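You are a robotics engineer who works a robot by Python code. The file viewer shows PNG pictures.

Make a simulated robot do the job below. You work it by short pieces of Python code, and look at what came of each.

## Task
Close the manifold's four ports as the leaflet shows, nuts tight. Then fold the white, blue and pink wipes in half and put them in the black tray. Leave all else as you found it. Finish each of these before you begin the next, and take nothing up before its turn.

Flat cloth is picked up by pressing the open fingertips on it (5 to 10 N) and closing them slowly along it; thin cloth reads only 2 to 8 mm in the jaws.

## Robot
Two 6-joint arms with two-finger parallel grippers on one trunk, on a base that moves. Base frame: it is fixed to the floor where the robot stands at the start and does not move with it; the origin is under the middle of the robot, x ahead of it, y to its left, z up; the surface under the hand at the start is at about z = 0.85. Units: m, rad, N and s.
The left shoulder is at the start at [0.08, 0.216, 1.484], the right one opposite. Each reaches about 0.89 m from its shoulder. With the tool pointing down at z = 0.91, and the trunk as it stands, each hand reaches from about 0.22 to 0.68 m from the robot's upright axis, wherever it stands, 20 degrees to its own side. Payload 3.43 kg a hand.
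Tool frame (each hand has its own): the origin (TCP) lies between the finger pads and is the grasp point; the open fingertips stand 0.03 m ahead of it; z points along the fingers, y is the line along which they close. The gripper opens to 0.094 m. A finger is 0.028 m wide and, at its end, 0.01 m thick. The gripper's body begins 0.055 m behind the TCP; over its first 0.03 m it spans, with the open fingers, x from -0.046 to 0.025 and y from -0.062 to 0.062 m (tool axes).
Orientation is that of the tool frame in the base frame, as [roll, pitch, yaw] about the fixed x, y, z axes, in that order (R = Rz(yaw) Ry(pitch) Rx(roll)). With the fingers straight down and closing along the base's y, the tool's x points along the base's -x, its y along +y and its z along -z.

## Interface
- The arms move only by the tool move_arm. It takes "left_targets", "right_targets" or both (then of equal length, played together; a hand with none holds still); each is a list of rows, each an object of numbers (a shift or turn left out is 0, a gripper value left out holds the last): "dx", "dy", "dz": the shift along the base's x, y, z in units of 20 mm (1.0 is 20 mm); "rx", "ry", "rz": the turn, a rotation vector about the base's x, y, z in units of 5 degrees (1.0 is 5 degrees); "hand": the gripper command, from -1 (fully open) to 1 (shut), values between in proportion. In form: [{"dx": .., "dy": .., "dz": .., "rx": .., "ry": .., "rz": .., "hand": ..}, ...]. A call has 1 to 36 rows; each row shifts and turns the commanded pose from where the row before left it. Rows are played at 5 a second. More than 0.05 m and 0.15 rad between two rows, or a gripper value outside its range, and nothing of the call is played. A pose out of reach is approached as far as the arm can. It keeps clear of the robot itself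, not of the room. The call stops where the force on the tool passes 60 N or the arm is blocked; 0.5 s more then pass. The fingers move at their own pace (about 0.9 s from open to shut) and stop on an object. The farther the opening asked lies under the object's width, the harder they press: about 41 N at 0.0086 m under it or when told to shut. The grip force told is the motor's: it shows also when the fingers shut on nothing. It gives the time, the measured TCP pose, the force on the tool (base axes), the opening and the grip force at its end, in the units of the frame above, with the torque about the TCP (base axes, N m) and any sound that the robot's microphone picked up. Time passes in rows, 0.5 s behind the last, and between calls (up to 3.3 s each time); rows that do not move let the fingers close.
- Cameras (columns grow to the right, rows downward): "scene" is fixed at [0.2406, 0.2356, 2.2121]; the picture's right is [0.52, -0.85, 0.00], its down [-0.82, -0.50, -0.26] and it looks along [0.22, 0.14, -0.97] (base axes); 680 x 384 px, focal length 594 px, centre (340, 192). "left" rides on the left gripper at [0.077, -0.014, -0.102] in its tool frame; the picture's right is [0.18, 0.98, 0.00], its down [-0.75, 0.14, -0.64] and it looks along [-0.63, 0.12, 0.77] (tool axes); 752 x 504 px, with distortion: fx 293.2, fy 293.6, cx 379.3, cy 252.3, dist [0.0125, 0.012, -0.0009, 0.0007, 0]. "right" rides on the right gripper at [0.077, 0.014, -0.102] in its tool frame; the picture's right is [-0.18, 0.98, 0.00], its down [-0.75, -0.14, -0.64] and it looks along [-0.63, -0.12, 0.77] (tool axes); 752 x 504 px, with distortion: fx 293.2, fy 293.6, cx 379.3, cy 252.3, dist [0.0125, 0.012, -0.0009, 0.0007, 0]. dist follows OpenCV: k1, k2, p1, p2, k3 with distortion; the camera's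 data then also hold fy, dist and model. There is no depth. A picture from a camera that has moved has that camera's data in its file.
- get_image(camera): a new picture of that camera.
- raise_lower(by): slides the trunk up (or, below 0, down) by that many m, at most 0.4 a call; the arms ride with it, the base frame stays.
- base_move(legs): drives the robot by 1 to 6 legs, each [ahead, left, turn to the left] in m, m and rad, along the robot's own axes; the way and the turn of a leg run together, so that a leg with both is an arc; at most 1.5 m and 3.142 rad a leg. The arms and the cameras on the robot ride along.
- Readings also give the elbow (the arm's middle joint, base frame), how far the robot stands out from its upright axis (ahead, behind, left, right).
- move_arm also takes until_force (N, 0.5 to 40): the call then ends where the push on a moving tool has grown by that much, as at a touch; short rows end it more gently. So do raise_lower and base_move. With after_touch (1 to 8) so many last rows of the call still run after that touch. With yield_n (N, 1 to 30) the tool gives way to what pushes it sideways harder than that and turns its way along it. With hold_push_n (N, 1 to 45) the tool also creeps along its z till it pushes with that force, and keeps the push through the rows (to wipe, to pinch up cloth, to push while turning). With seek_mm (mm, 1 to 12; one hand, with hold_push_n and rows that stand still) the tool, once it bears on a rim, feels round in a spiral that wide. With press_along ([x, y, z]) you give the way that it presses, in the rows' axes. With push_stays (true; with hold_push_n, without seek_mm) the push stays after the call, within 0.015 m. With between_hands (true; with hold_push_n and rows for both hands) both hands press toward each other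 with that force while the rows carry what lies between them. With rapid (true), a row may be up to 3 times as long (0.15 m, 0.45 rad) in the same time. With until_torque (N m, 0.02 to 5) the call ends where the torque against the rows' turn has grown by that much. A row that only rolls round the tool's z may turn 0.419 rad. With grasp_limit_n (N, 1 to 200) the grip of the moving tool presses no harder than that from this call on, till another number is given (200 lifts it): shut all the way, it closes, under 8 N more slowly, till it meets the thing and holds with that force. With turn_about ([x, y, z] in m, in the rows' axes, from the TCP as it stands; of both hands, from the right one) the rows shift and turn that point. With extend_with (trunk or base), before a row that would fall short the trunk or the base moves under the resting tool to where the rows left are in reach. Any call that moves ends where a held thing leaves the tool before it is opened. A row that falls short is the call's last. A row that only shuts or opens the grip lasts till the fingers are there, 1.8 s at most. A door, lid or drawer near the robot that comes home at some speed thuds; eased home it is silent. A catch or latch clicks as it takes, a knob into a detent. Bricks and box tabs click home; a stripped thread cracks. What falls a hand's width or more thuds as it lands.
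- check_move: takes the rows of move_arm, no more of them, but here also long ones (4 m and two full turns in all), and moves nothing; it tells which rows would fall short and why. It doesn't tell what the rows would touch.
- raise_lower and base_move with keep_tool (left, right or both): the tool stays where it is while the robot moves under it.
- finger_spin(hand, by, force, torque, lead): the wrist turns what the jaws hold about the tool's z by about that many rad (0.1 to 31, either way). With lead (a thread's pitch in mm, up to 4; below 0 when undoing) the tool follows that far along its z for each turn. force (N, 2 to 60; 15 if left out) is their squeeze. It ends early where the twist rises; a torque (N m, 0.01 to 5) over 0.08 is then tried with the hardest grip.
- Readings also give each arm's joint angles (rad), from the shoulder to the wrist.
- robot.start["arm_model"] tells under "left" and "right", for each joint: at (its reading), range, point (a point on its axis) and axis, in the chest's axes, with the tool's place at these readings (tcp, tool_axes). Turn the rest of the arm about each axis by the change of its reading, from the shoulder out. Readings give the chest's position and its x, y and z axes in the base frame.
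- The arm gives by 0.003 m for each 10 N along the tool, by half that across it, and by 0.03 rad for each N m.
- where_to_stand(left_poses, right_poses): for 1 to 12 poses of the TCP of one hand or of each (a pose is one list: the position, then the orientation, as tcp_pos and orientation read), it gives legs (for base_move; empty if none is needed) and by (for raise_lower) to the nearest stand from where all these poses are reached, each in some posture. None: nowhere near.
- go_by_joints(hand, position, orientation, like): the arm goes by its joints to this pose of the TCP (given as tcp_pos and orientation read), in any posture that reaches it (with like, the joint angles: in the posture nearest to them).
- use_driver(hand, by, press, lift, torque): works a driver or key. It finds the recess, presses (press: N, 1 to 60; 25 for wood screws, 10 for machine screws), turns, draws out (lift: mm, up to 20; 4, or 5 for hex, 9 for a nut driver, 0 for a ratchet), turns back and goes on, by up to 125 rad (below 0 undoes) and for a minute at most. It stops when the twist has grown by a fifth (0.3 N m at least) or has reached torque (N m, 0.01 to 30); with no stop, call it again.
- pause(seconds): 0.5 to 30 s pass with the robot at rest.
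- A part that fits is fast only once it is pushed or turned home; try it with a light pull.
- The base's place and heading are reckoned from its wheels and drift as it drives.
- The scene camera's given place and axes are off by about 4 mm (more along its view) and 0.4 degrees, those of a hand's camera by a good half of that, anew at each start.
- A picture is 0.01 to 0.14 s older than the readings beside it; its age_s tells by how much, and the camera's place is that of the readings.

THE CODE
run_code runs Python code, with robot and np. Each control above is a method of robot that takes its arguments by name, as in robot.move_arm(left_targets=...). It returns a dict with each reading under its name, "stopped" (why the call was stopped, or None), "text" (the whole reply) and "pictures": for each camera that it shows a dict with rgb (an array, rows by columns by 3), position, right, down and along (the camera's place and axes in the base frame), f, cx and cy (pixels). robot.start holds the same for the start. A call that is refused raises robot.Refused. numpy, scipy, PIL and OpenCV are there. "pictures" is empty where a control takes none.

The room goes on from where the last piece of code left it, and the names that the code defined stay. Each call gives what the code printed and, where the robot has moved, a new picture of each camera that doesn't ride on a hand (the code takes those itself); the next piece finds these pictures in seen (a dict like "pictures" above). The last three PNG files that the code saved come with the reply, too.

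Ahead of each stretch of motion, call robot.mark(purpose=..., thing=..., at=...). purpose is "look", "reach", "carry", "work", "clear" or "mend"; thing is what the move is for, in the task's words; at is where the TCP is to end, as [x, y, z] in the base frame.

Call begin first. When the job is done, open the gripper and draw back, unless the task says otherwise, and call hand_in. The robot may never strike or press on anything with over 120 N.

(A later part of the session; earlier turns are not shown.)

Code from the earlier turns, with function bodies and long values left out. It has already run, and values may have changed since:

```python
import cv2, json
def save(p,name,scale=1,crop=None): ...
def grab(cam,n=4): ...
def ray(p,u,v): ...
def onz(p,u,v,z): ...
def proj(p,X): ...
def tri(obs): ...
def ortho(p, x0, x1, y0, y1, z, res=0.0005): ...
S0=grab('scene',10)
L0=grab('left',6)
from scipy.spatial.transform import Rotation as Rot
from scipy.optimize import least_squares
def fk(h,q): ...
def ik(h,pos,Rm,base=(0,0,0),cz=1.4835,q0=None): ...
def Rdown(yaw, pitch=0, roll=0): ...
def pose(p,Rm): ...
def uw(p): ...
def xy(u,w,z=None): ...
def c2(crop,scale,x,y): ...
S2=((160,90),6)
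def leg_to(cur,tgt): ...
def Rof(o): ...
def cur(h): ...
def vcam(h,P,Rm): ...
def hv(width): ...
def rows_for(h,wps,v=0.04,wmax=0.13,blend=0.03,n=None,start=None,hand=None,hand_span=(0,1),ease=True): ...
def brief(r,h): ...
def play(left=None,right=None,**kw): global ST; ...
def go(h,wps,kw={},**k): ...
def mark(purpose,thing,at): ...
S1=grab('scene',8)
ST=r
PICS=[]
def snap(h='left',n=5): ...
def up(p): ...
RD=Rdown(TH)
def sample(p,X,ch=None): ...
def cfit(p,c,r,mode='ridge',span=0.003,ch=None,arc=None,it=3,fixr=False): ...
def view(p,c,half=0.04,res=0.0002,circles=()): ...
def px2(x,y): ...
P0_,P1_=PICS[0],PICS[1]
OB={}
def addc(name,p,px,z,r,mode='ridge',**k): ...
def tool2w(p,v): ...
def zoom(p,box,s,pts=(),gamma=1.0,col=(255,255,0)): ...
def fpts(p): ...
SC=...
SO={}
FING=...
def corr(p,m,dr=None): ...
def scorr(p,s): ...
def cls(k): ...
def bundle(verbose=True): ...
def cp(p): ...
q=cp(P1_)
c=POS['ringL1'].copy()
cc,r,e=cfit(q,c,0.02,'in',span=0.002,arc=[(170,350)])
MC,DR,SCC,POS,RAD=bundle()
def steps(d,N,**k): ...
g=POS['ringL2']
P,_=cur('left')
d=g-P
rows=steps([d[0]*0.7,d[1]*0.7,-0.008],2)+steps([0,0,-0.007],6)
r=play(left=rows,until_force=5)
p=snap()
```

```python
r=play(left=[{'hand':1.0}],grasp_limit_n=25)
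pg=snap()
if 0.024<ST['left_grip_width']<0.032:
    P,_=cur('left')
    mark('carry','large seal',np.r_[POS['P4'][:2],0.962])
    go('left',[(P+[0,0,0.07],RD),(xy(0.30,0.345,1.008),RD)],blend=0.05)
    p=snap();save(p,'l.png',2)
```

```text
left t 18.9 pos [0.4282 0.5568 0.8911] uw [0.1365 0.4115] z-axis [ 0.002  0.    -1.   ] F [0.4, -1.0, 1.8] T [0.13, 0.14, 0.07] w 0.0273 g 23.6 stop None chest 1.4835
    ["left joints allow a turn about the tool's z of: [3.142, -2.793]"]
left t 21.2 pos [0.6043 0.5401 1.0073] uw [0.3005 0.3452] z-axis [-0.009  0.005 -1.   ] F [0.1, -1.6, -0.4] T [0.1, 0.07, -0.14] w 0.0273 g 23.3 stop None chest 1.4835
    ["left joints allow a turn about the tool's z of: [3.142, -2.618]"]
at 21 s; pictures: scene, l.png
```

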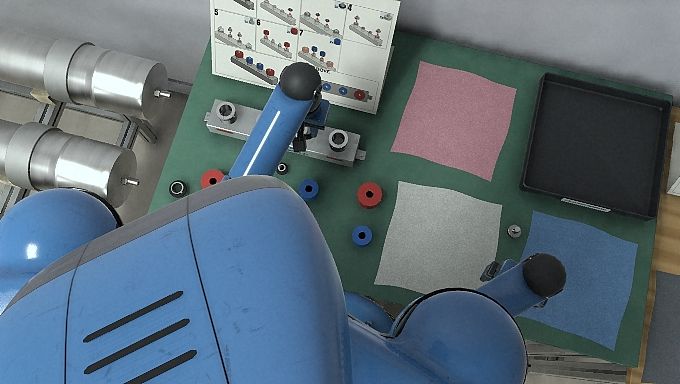

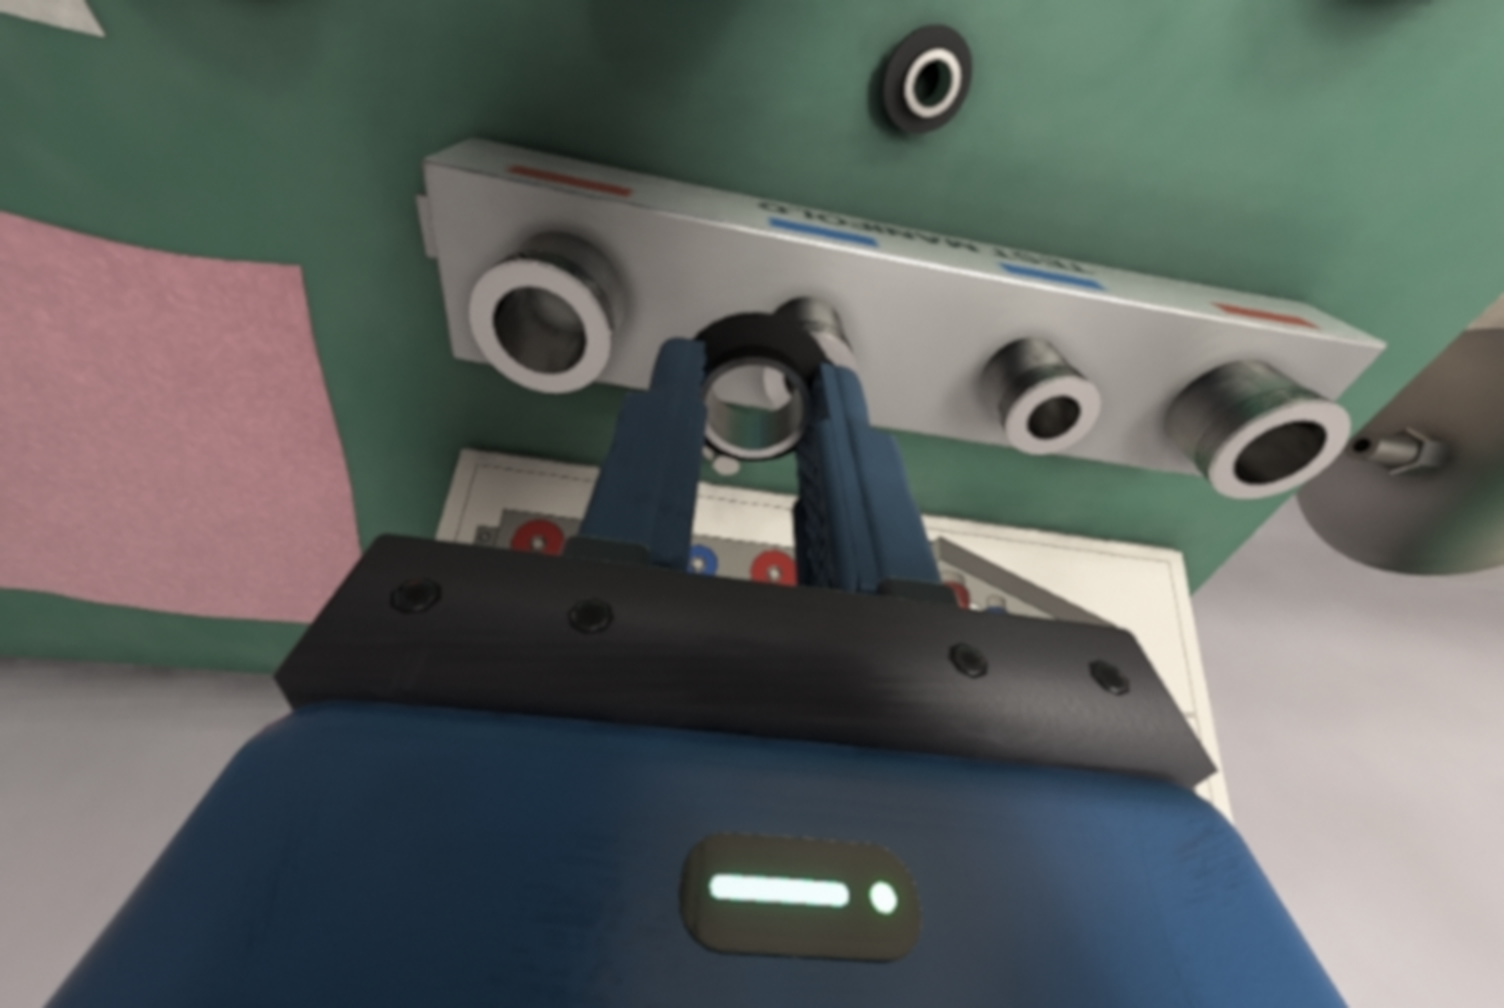

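```python
p=PICS[-1]
addc('ringL2',PICS[3],proj(cp(PICS[3]),POS['ringL2'])[0],0.865,0.013)
ims=[addc('P4',p,px2(540,328),0.927,0.0145,'out'),addc('P2',p,px2(1053,416),0.927,0.009,'out'),addc('P1',p,px2(1280,451),0.927,0.0145,'out'),addc('ringS1',p,px2(932,82),0.865,0.0077)]
MC,DR,SCC,POS,RAD=bundle()
for k in ('P4','P2','P1'):
    print(k,'outer',cfit(cp(p),POS[k],0.022 if k!='P2' else 0.0165,'in',span=0.002),'inner',cfit(cp(p),POS[k],RAD[cls(k)],'out',span=0.002))
def inhand(p,zt,r,mode='ridge',**k):
    q=cp(p);c=tool2w(p,[0,0,zt])[0];c,r,e=cfit(q,c,r,mode,**k);v=p['R'].T@(c-p['P']);print('in hand',v,r,e);return v,view(q,c,0.03,0.0002,[(c,r)])
zt=pg['P'][2]-POS['ringL2'][2]
v,im=inhand(pg,zt,0.0133,span=0.002);ims.append(im)
v2,im=inhand(p,zt,0.0133,span=0.002);ims.append(im)
save(np.vstack([np.hstack(ims[:3]),np.hstack(ims[3:])]),'a.png',1.4)
```

```text
ringL2 [0.4271 0.5557 0.865 ] 0.01317 6e-05
P4 [0.6371 0.4789 0.927 ] 0.01457 5e-05
P2 [0.5854 0.6514 0.927 ] 0.00892 5e-05
P1 [0.5596 0.7378 0.927 ] 0.01436 0.0001
ringS1 [0.5243 0.5671 0.865 ] 0.00777 5e-05
cost 10.576491455870503 69 mount [-0.0013  0.0009 -0.0004 -0.0002 -0.0015  0.0005] sd [0.0007 0.0004 0.0009 0.0016 0.0028 0.0021] drift [ 0.0015 -0.0016  0.0005] scene [ 0.0022 -0.0014 -0.0039 -0.003   0.0025  0.0006] 0.013373329065613733 0.00035681788945960893
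PL z 0.9274 +-0.0011 r 0.01435
PS z 0.9274 +-0.0011 r 0.00858
blue z 0.8783 +-0.0014 r 0.00799
red z 0.8783 +-0.0014 r 0.00806
ringL z 0.8652 +-0.0012 r 0.01323
ringS z 0.8651 +-0.0011 r 0.00775
P1 [0.561  0.7389] [0.3157 0.5481]
P2 [0.5868 0.6526] [0.3158 0.4581]
P3 [0.6126 0.5664] [0.316 0.368]
P4 [0.6384 0.4801] [0.3161 0.2779]
blue1 [0.5125 0.4836] [0.1964 0.3172]
blue2 [0.4829 0.3215] [0.1218 0.1703]
red1 [0.4113 0.6833] [0.1564 0.5375]
red2 [0.5748 0.3563] [0.2198 0.1775]
ringL1 [0.3555 0.7505] [0.1221 0.6178]
ringL2 [0.4284 0.5572] [0.1368 0.4117]
ringS1 [0.5257 0.5683] [0.2333 0.3947]
ringS2 [0.355  0.4982] [0.0497 0.3762]
P4 outer (array([0.6381, 0.4804, 0.9274]), np.float64(0.02217044757280053), 0.0001481280529455689) inner (array([0.6384, 0.4802, 0.9274]), np.float64(0.014593782880284878), 5.118986126045281e-05)
P2 outer (array([0.5867, 0.6523, 0.9274]), np.float64(0.016174403154698497), 0.00010175219985543264) inner (array([0.5868, 0.653 , 0.9274]), np.float64(0.00893590103647979), 4.9159699607690364e-05)
P1 outer (array([0.561 , 0.739 , 0.9274]), np.float64(0.02205730074476331), 0.00022759418183142255) inner (array([0.561 , 0.7394, 0.9274]), np.float64(0.014385319663186296), 9.846515864657054e-05)
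in hand [-0.0003  0.0003  0.0259] 0.013214302150318335 5.410920861391791e-05
in hand [-0.0005  0.0002  0.0259] 0.013104919461888504 5.217854324501489e-05
at 21 s; pictures: a.png
```

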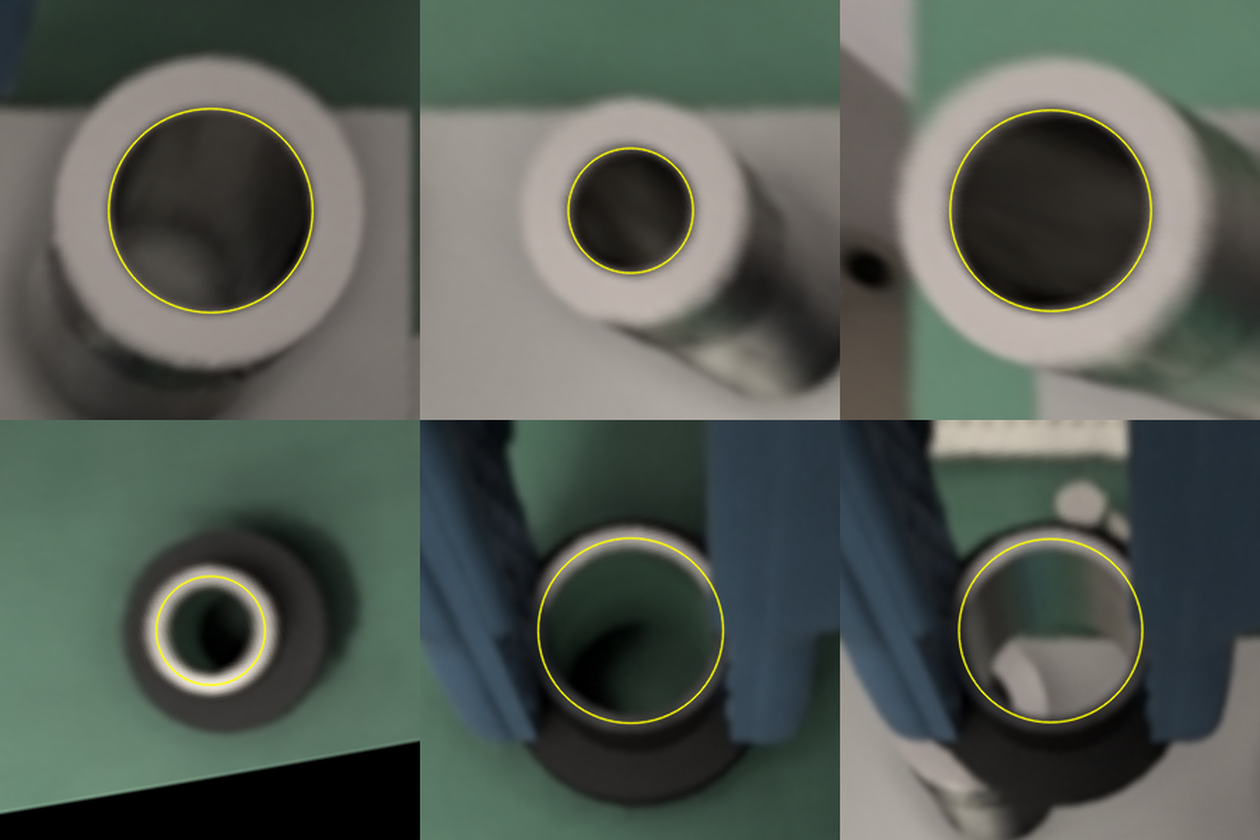

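```python
off=RD@np.array([-0.0004,0.0002,0])
T=np.r_[POS['P4'][:2],0.974]-off
go('left',[(T+[0,0,0.012],RD),(T,RD)],v=0.025,blend=0.02)
print('err',cur('left')[0]-T)
p=snap();q=cp(p)
print(cfit(q,POS['P4'],0.022,'in',span=0.002,arc=[(130,230)],fixr=True),POS['P4'])
save(np.hstack([view(q,POS['P4'],0.035,0.0001,[(POS['P4'],0.022),(POS['P4'],0.0146)]),cv2.resize(zoom(q,(300,130,450,280),5),(700,700))]),'a.png')
```

```text
left t 22.7 pos [0.6378 0.4794 0.9742] uw [0.3153 0.2775] z-axis [ 0.004 -0.005 -1.   ] F [0.2, -0.5, 0.1] T [0.07, 0.09, -0.1] w 0.0273 g 23.7 stop None chest 1.4835
    ["left joints allow a turn about the tool's z of: [3.316, -2.443]"]
err [-0.0003 -0.0004  0.0002]
(array([0.6375, 0.4793, 0.9274]), 0.022, 0.00022273647435290533) [0.6384 0.4801 0.9274]
at 23 s; pictures: scene, a.png
```

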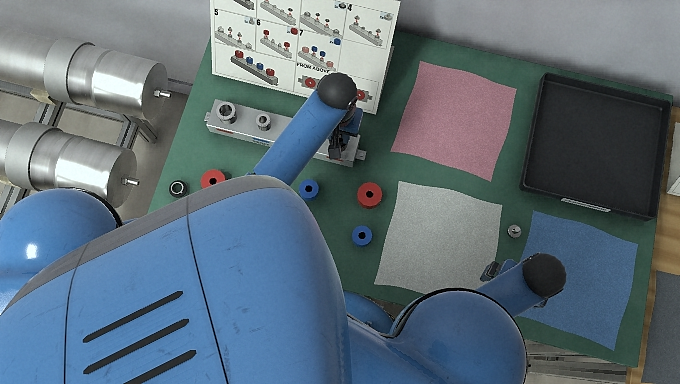

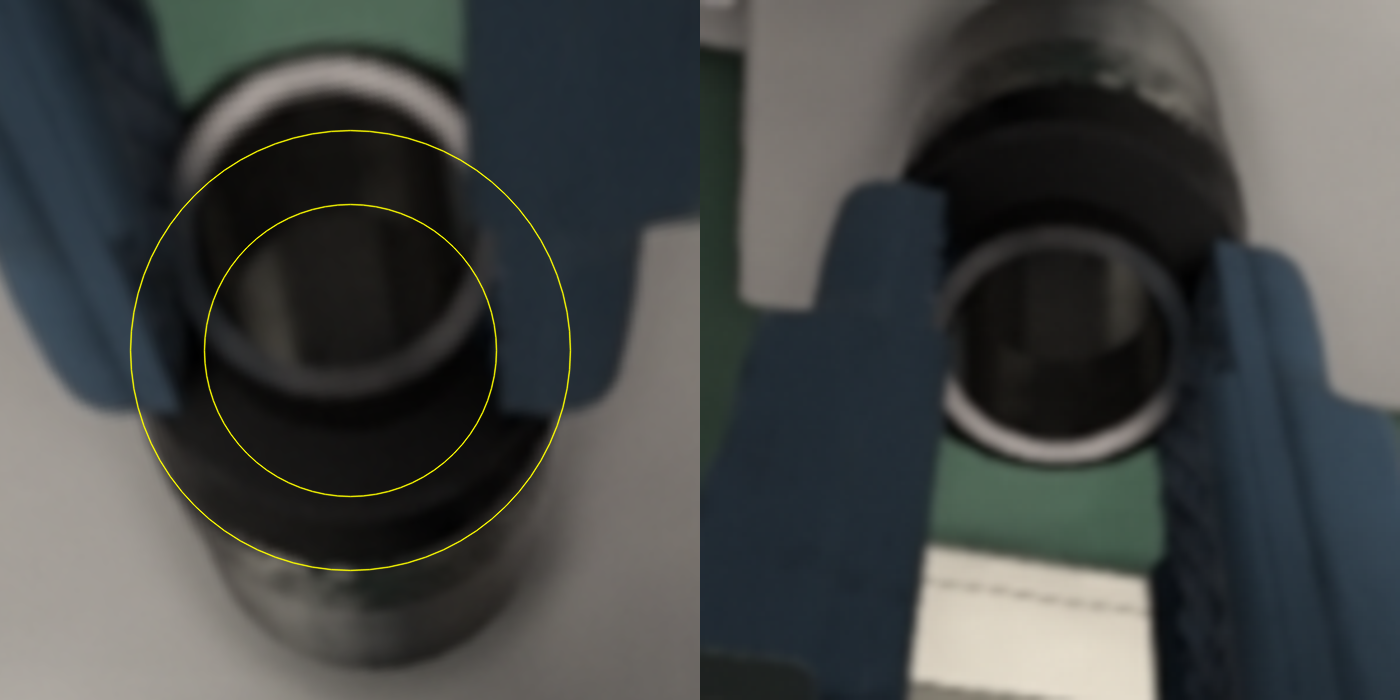

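```python
d=T-cur('left')[0]
r=play(left=steps([d[0],d[1],-0.003],1)+steps([0,0,-0.015],10),until_force=6)
p=snap();save(zoom(cp(p),(280,110,470,280),5,gamma=0.6),'a.png')
```

```text
left t 25.0 pos [0.6387 0.48   0.9641] uw [0.3164 0.2778] z-axis [ 0.004 -0.005 -1.   ] F [-0.2, -2.0, 1.9] T [0.02, -0.09, 0.01] w 0.0273 g 24.0 stop stopped in row 9 (left hand): the force on the tool changed by as much as was asked; the commanded pose now lies on the row's line, as far along as the tool got chest 1.4834
    ["left joints allow a turn about the tool's z of: [3.316, -2.443]", "stopped in row 9 (left hand): the force on the tool changed by as much as was asked; the commanded pose now lies on the row's line, as far along as the tool got"]
at 25 s; pictures: scene, a.png
```

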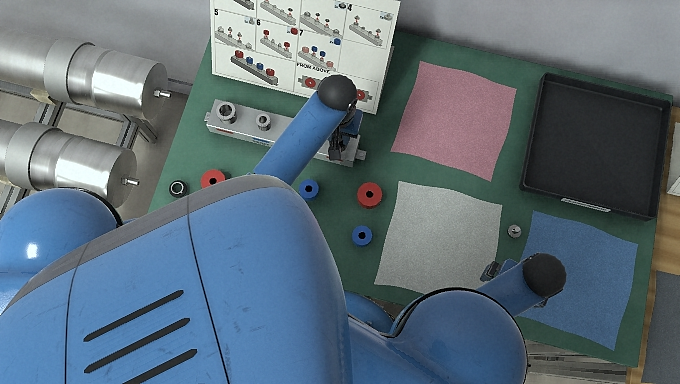

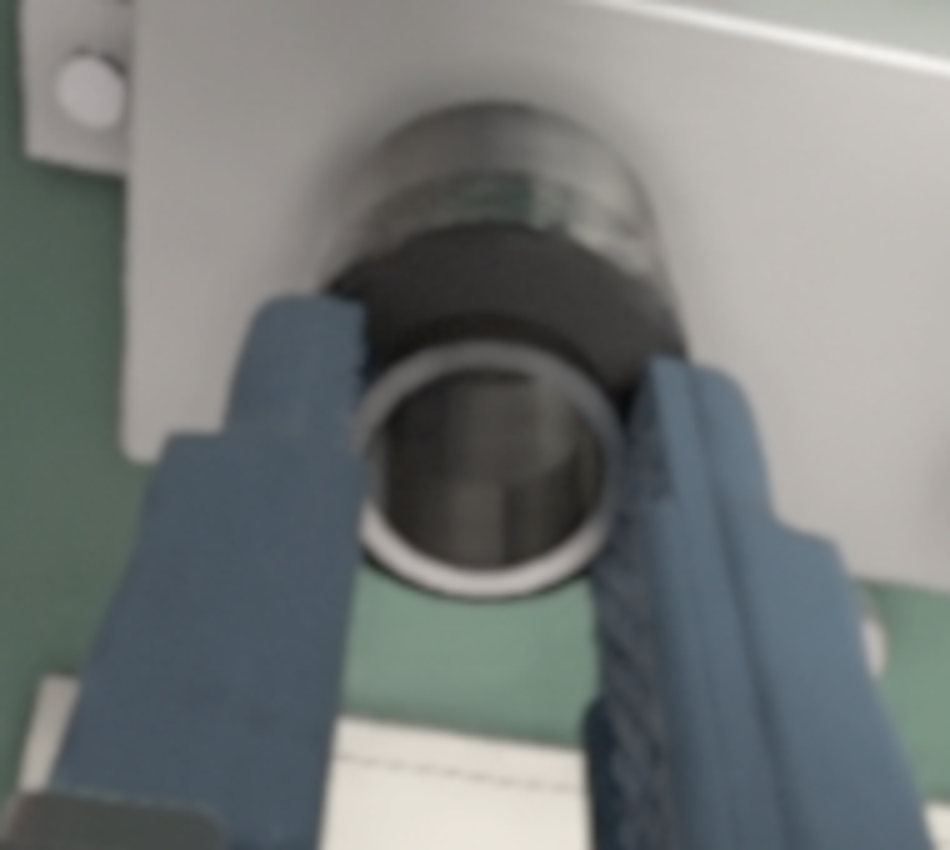

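```python
mark('work','large seal',np.r_[POS['P4'][:2],0.961])
r=play(left=[{'dx':0}]*5,hold_push_n=15)
p=snap();save(zoom(cp(p),(280,110,470,280),5,gamma=0.6),'a.png')
```

```text
left t 26.1 pos [0.6385 0.4799 0.964 ] uw [0.3161 0.2777] z-axis [ 0.005 -0.    -1.   ] F [-0.9, -2.3, 15.2] T [0.12, 0.09, 0.0] w 0.0273 g 23.5 stop None chest 1.4836
    ["left joints allow a turn about the tool's z of: [3.316, -2.443]"]
at 26 s; pictures: scene, a.png
```

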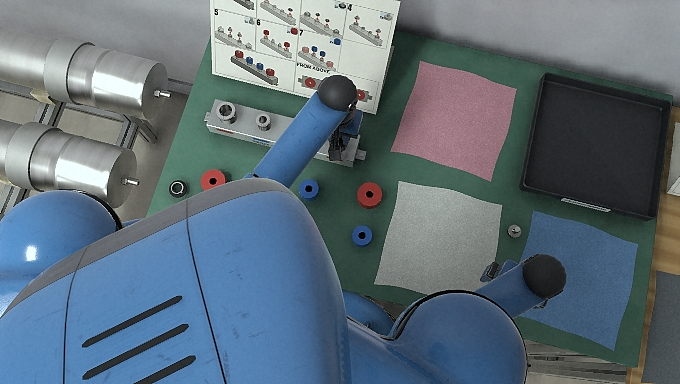

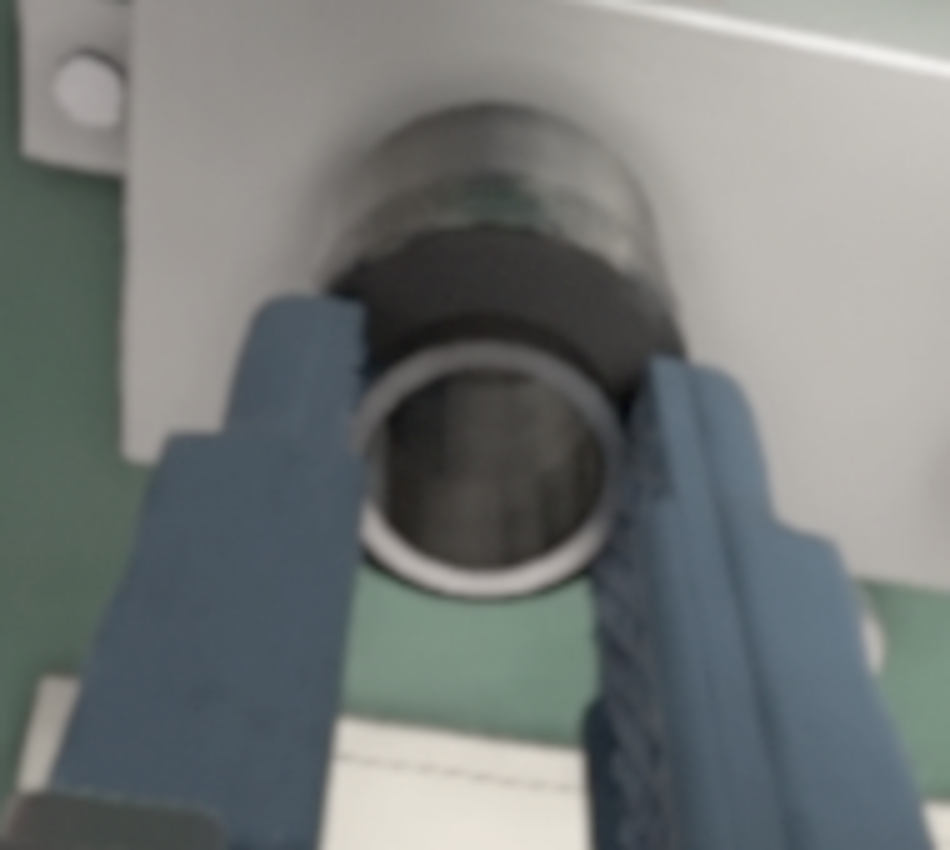

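```python
print([ (i,p['P']) for i,p in enumerate(PICS)])
pm=PICS[5]
print('pink corner',tri([(cp(P0_),*px2(216,251)),(cp(P1_),*px2(177,617)),(cp(pm),*px2(301,266))]))
print('manifold bottom',tri([(cp(P0_),*px2(324,165)),(cp(P1_),*px2(308,550)),(cp(pm),*px2(472,139))]))
print('manifold top',tri([(cp(P0_),*px2(277,221)),(cp(P1_),*px2(247,630)),(cp(pm),*px2(424,161))]))
q=cp(PICS[-1]);c=POS['P4']
save(np.hstack([view(q,c,0.035,0.0001,[(c,0.022),(c,0.0203)]),view(q,c+[0,0,0.003],0.035,0.0001,[(c,0.0203)])]),'a.png')
```

```text
[(0, array([0.488 , 0.5936, 1.0355])), (1, array([0.4237, 0.5579, 0.9395])), (2, array([0.4292, 0.5567, 0.8996])), (3, array([0.4282, 0.5569, 0.891 ])), (4, array([0.4282, 0.5568, 0.8911])), (5, array([0.6043, 0.5401, 1.0073])), (6, array([0.6378, 0.4794, 0.9742])), (7, array([0.6387, 0.48  , 0.9641])), (8, array([0.6385, 0.4799, 0.964 ]))]
pink corner (array([0.7001, 0.372 , 0.8477]), [0.0002293408821654647, 0.00014594458759304828, 8.462072144410041e-05])
manifold bottom (array([0.6185, 0.428 , 0.848 ]), [0.0005778605616118083, 0.0005171492779439796, 6.604951340938172e-05])
manifold top (array([0.6176, 0.4292, 0.8926]), [0.0007133692037996332, 0.00072526099247551, 0.0005157452700170113])
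at 26 s; pictures: a.png
```

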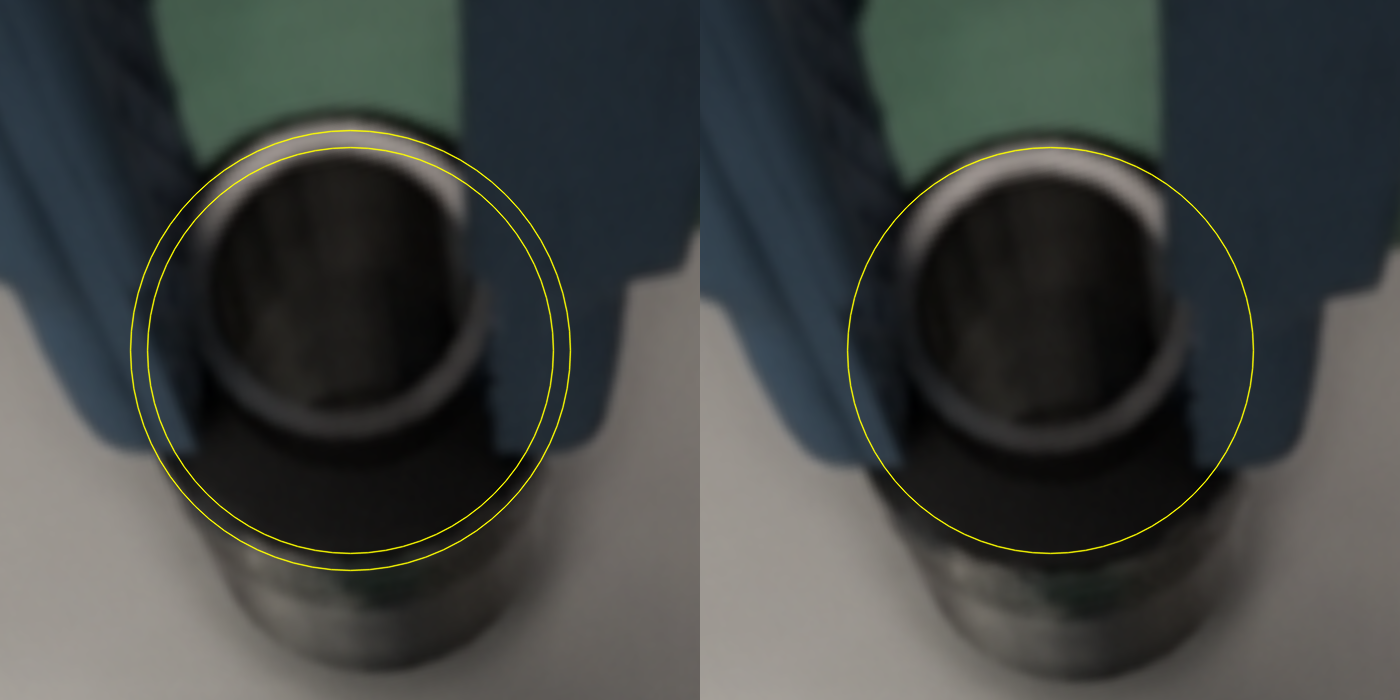

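```python
_brief=brief
def brief(r,h):
    Rm=Rof(r[h+'_orientation']);z=Rm[:,2]
    print(h,'t',r['clock'],'pos',np.array(r[h+'_tcp_pos']),'uw',uw(r[h+'_tcp_pos']),'z',z.round(3),'F',r[h+'_wrist_force'],'T',r[h+'_wrist_torque'],'w',r[h+'_grip_width'],'g',r[h+'_finger_force'],'cz',r['chest position'][2])
    known=('clock','left_','right_','trunk travel','robot x','stands out','chest ','left joints allow','right joints allow')
    ex=[l for l in r['text'].split('\n') if not l.startswith(known)]
    if ex or r['stopped']: print('   ',ex or r['stopped'])
def release(h,width,thing,rise=0.012):
    P,Rm=cur(h);mark('clear',thing,P+[0,0,rise])
    return play(**{h:[{'hand':hv(width)}]})
release('left',0.036,'large seal')
g=POS['ringL1'];P,_=cur('left')
mark('reach','large seal',[g[0],g[1],0.891])
go('left',[(P+[0,0,0.045],RD),([g[0],g[1],0.975],RD),([g[0],g[1],0.901],RD)],blend=0.04)
p=snap();im=addc('ringL1',p,proj(cp(p),g)[0],0.865,0.013)
print('seen at',cfit(cp(p),g,0.0132),g)
save(p,'l.png',1.5)
```

```text
left t 27.8 pos [0.639  0.4802 0.9641] uw [0.3167 0.2779] z [ 0.003 -0.003 -1.   ] F [0.0, -1.9, 2.2] T [0.15, -0.12, -0.07] w 0.0364 g 0.0 cz 1.4835
left t 31.5 pos [0.3539 0.7504 0.8951] uw [0.1206 0.6182] z [ 0.002 -0.001 -1.   ] F [0.2, -1.8, -0.2] T [0.32, 0.05, -0.23] w 0.0364 g 0.1 cz 1.4835
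ringL1 [0.3539 0.7487 0.865 ] 0.01322 5e-05
seen at (array([0.3553, 0.75  , 0.8652]), np.float64(0.0132644080017174), 4.5897183809061326e-05) [0.3555 0.7505 0.8652]
at 31 s; pictures: scene, l.png
```

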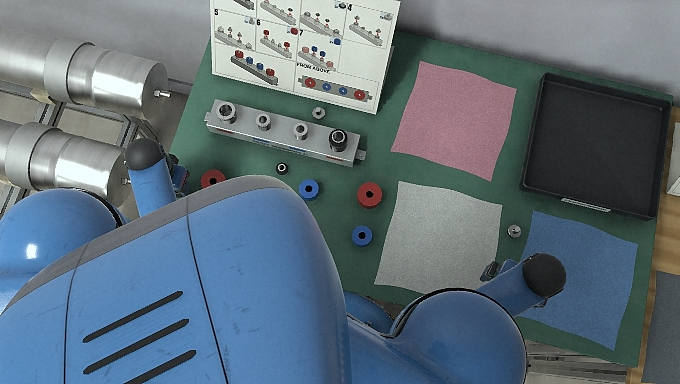

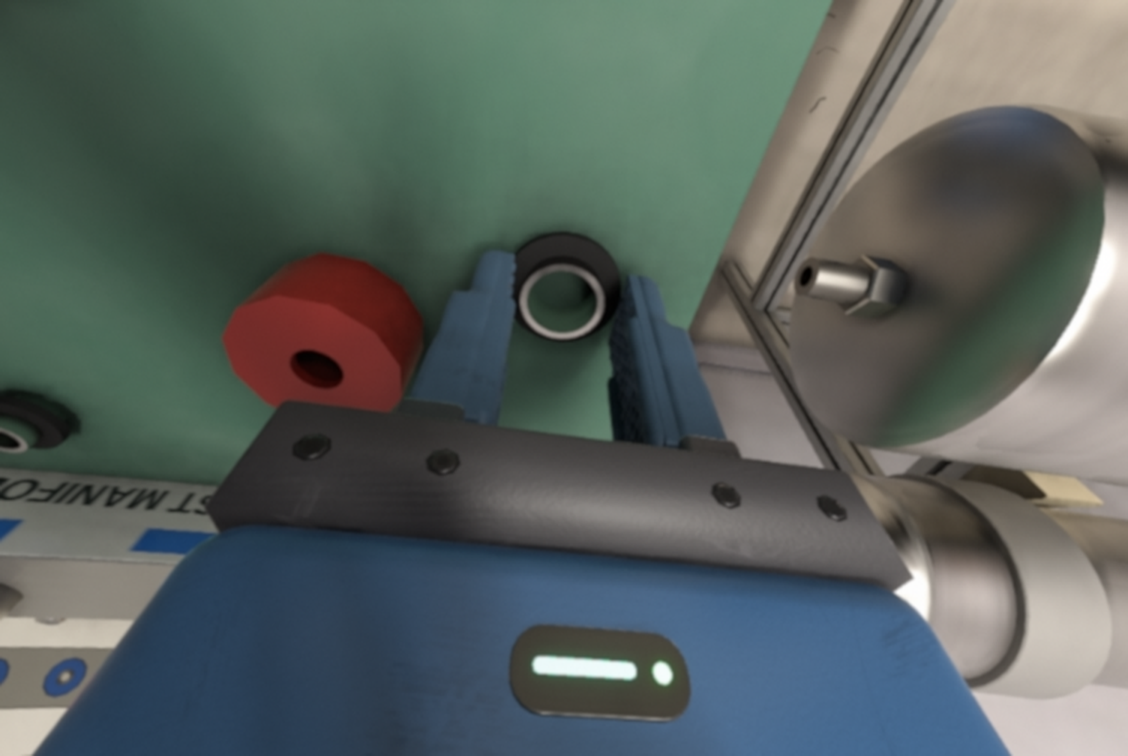

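```python
g=cfit(cp(PICS[-1]),POS['ringL1'],0.0132)[0];d=g-cur('left')[0]
play(left=steps([d[0],d[1],0.8915-cur('left')[0][2]],2)+[{'dx':0}])
play(left=[{'hand':1.0}],grasp_limit_n=25)
pg=snap();zt=pg['P'][2]-POS['ringL1'][2]
v,im=inhand(pg,zt,0.0133,span=0.002)
assert 0.025<ST['left_grip_width']<0.030
P,_=cur('left');T=np.r_[POS['P1'][:2],0.977]-RD@np.array([v[0],v[1],0])
mark('carry','large seal',np.r_[T[:2],0.964])
go('left',[(P+[0,0,0.10],RD),(T+[0,0,0.025],RD),(T,RD)],blend=0.05)
print('err',cur('left')[0]-T)
p=snap();q=cp(p);v2,im2=inhand(p,zt,0.0133,span=0.002)
addc('P2',p,proj(q,POS['P2'])[0],0.927,0.009,'out');print(cfit(q,POS['P2'],0.009,'out'),POS['P2'])
save(p,'l.png',1.5)
save(np.hstack([view(q,POS['P1'],0.035,0.0001,[(POS['P1'],0.022),(POS['P1'],0.0146)]),view(q,POS['P4'],0.035,0.0001,[(POS['P4'],0.022)])]),'a.png')
```

```text
left t 32.2 pos [0.3555 0.7501 0.8912] uw [0.122  0.6175] z [ 0.    -0.002 -1.   ] F [-1.2, -1.5, 0.1] T [0.32, -0.17, -0.01] w 0.0364 g 0.1 cz 1.4835
left t 33.2 pos [0.3558 0.7501 0.8914] uw [0.1223 0.6174] z [ 0.001 -0.003 -1.   ] F [-0.7, -0.6, -0.5] T [0.27, -0.06, -0.1] w 0.027 g 22.8 cz 1.4835
in hand [-0.      0.0003  0.0262] 0.013281990896311094 5.402321610386684e-05
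left t 35.9 pos [0.5609 0.7381 0.9773] uw [0.3154 0.5474] z [ 0.001  0.002 -1.   ] F [0.5, -0.8, 0.8] T [0.13, 0.14, -0.05] w 0.027 g 22.6 cz 1.4835
err [-0.0001 -0.0005  0.0003]
in hand [-0.0001  0.0003  0.0262] 0.013271662423862397 7.575876221365112e-05
P2 [0.5851 0.6513 0.927 ] 0.00906 4e-05
(array([0.5864, 0.6525, 0.9274]), np.float64(0.009070673930938003), 2.4992595905591955e-05) [0.5868 0.6526 0.9274]
at 36 s; pictures: scene, l.png, a.png
```

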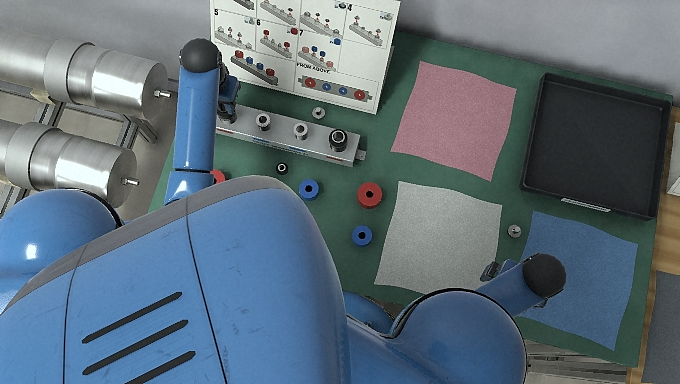

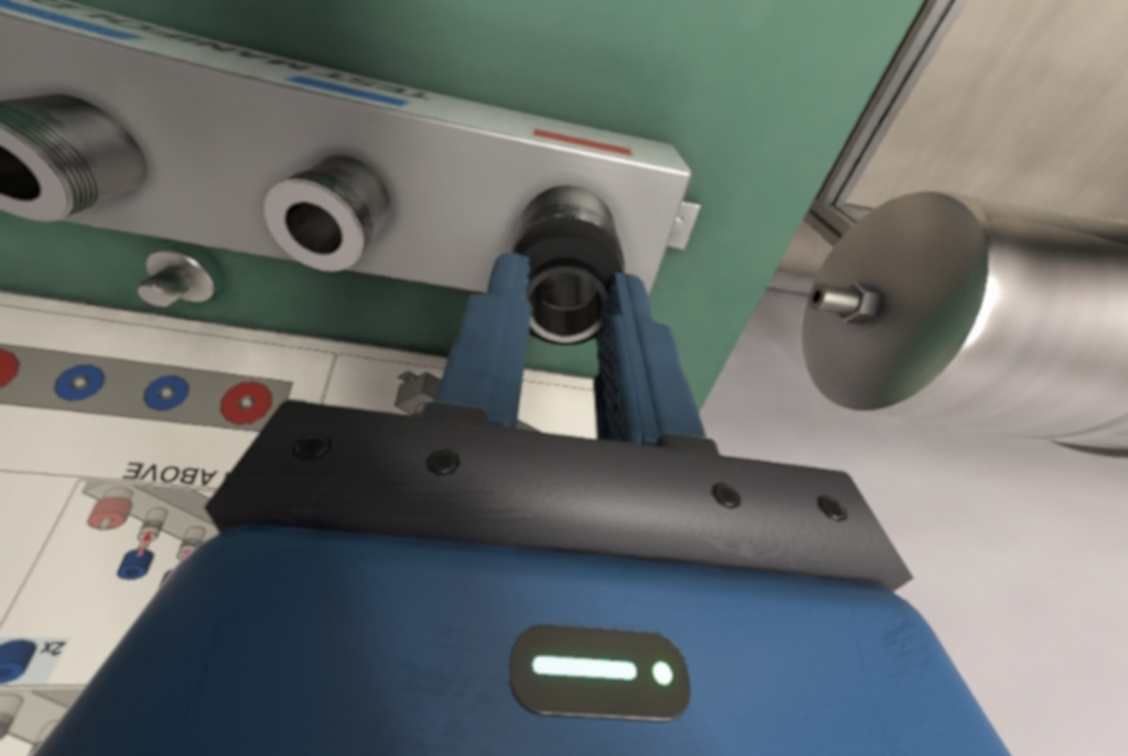

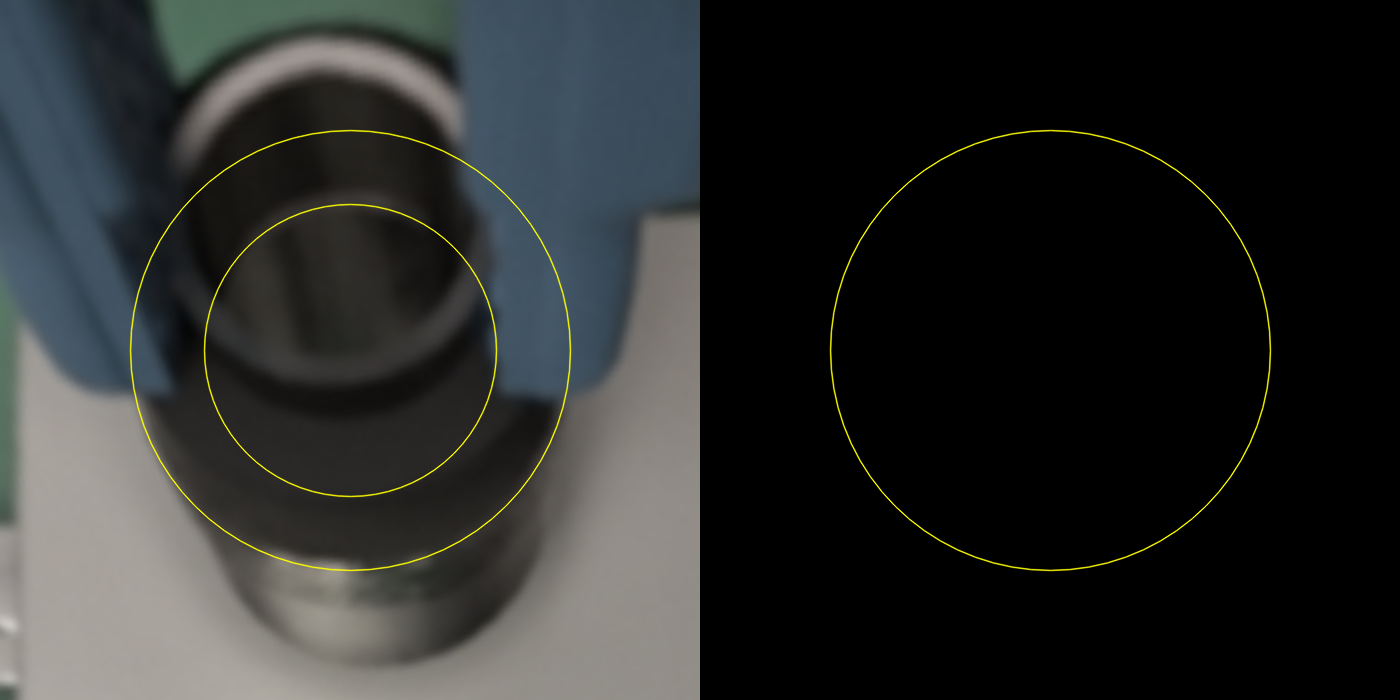

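```python
d=T-cur('left')[0]
r=play(left=steps([d[0]*0.7,d[1]*0.7,-0.004],1)+steps([0,0,-0.018],10),until_force=12)
p=snap();v2,im2=inhand(p,zt,0.0133,span=0.002)
save(zoom(cp(p),(280,110,470,280),5,gamma=0.6),'a.png')
```

```text
left t 38.5 pos [0.5615 0.739  0.9641] uw [0.3163 0.548 ] z [ 0.001  0.002 -1.   ] F [0.4, -0.7, 1.3] T [0.13, -0.17, -0.13] w 0.027 g 22.9 cz 1.4834
    ["stopped in row 11 (left hand): the force on the tool changed by as much as was asked; the commanded pose now lies on the row's line, as far along as the tool got"]
in hand [-0.0001  0.0003  0.0262] 0.013283181676606352 5.5522308113249014e-05
at 38 s; pictures: scene, a.png
```

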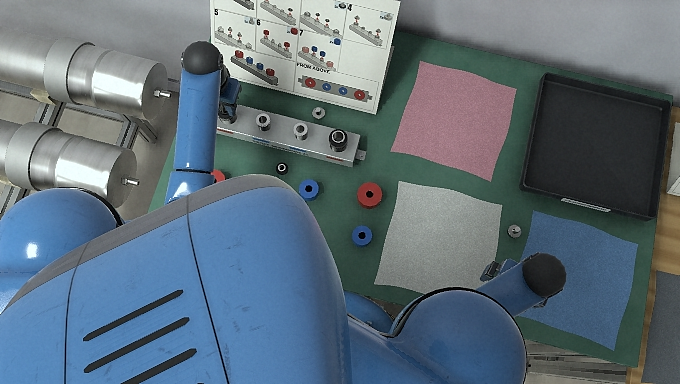

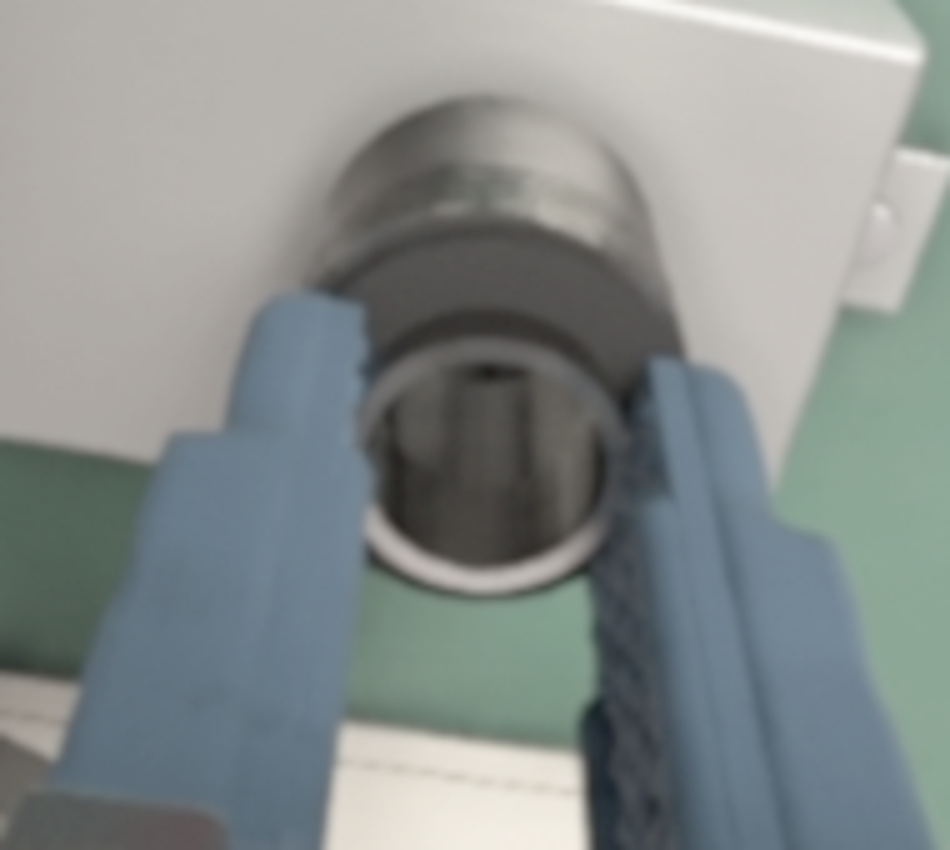

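```python
release('left',0.036,'large seal')
g=POS['ringS1'];P,_=cur('left')
mark('reach','small seal',[g[0],g[1],0.891])
go('left',[(P+[0,0,0.045],RD),([g[0],g[1],0.995],RD),([g[0],g[1],0.904],RD)],blend=0.04,hand=hv(0.026),hand_span=(0.4,1))
p=snap();im=addc('ringS1',p,proj(cp(p),g)[0],0.865,0.0077)
print('seen at',cfit(cp(p),g,0.0077),g)
save(p,'l.png',1.5)
```

```text
left t 39.2 pos [0.5614 0.7389 0.9641] uw [0.3161 0.548 ] z [ 0.001  0.002 -1.   ] F [0.0, -0.9, 1.0] T [0.09, -0.12, -0.07] w 0.0361 g 0.0 cz 1.4835
left t 41.6 pos [0.5256 0.568  0.9032] uw [0.2331 0.3944] z [-0.003  0.003 -1.   ] F [-0.7, -1.6, 0.6] T [0.31, 0.07, 0.05] w 0.0255 g 0.0 cz 1.4835
ringS1 [0.5239 0.5668 0.865 ] 0.00772 5e-05
seen at (array([0.5254, 0.5683, 0.8651]), np.float64(0.007749587099766475), 4.7988900566121786e-05) [0.5257 0.5683 0.8651]
at 42 s; pictures: scene, l.png
```

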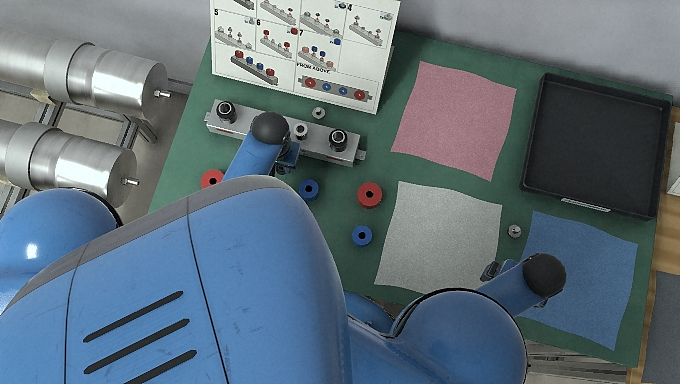

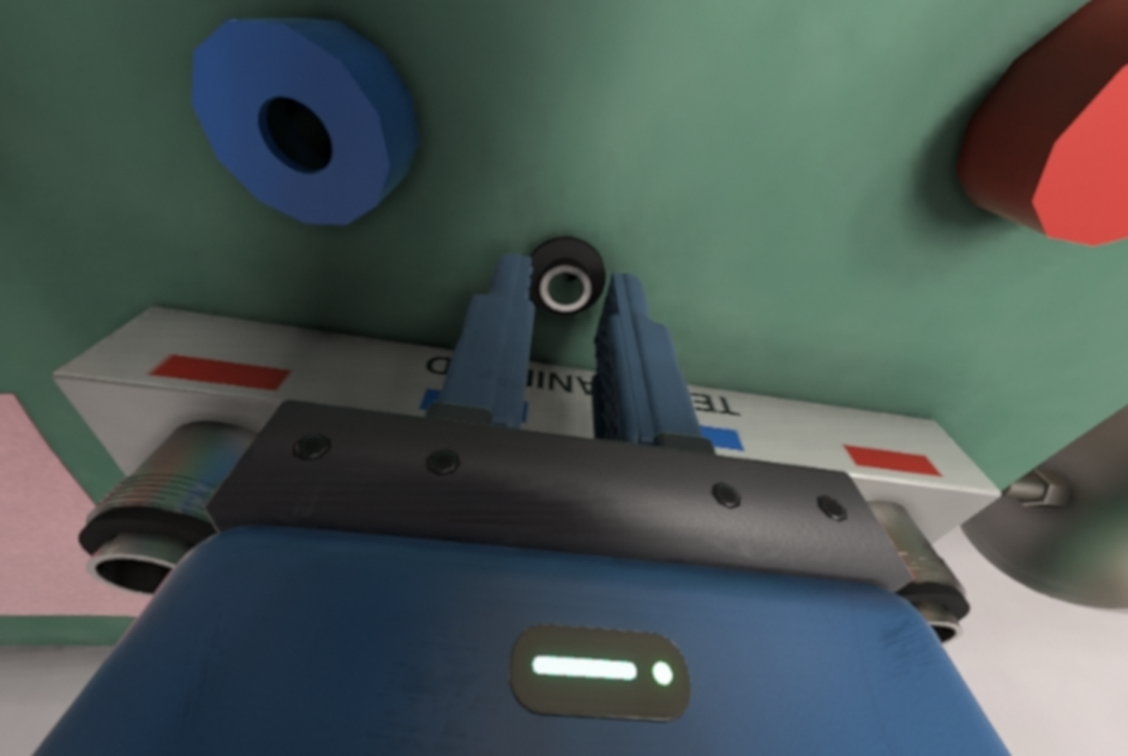

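```python
addc('blue1',p,proj(cp(p),POS['blue1'])[0],0.878,0.008,'out',ch=(0,0,1))
def pick_ring(name,port):
    global T,zt
    g=cfit(cp(PICS[-1]),POS[name],0.0077)[0];d=g-cur('left')[0]
    play(left=rows_for('left',[([g[0],g[1],0.8913],RD)],v=0.008)+[{'dx':0}])
    play(left=[{'hand':1.0}],grasp_limit_n=25)
    pg=snap();zt=pg['P'][2]-POS[name][2]
    v,im=inhand(pg,zt,0.0077,span=0.002)
    assert 0.014<ST['left_grip_width']<0.020
    P,_=cur('left');T=np.r_[POS[port][:2],0.977]-RD@np.array([v[0],v[1],0])
    mark('carry','small seal',np.r_[T[:2],0.964])
    go('left',[(P+[0,0,0.105],RD),(T+[0,0,0.025],RD),(T,RD)],blend=0.05)
    print('err',cur('left')[0]-T)
    p=snap();q=cp(p);inhand(p,zt,0.0077,span=0.002)
    save(p,'l.png',1.5)
    save(view(q,POS[port],0.035,0.0001,[(POS[port],0.0162),(POS[port],0.009)]),'a.png')
pick_ring('ringS1','P3')
p=PICS[-1];addc('P2',p,proj(cp(p),POS['P2'])[0],0.927,0.009,'out');print(cfit(cp(p),POS['P2'],0.009,'out'),POS['P2'])
print(cfit(cp(p),POS['P4']+[0,0,0.0107],0.0132),POS['P4'])
```

```text
blue1 [0.5111 0.4828 0.878 ] 0.00848 4e-05
left t 42.5 pos [0.5256 0.5684 0.8912] uw [0.2332 0.3948] z [-0.    -0.006 -1.   ] F [0.0, -1.6, 0.4] T [0.22, -0.11, -0.27] w 0.0255 g 0.0 cz 1.4835
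left t 43.6 pos [0.525  0.568  0.8914] uw [0.2325 0.3946] z [-0.001 -0.004 -1.   ] F [0.5, -1.7, 0.8] T [0.16, 0.02, -0.07] w 0.0164 g 22.4 cz 1.4835
in hand [-0.0003  0.      0.0263] 0.00773694507135835 0.00010000229759102265
left t 45.6 pos [0.6121 0.5667 0.9766] uw [0.3156 0.3685] z [ 0.001  0.004 -1.   ] F [0.9, -1.0, 1.7] T [0.11, -0.08, -0.12] w 0.0164 g 22.7 cz 1.4835
err [-0.0003  0.0005 -0.0004]
in hand [-0.0001  0.0002  0.0263] 0.007738698787416243 9.758547253212613e-05
P2 [0.5851 0.651  0.927 ] 0.00895 5e-05
(array([0.5865, 0.6525, 0.9274]), np.float64(0.00896051683864995), 4.605596081469921e-05) [0.5868 0.6526 0.9274]
(array([0.6384, 0.4812, 0.9381]), np.float64(0.013211214099358716), 4.145264157014335e-05) [0.6384 0.4801 0.9274]
at 46 s; pictures: scene, l.png, a.png
```

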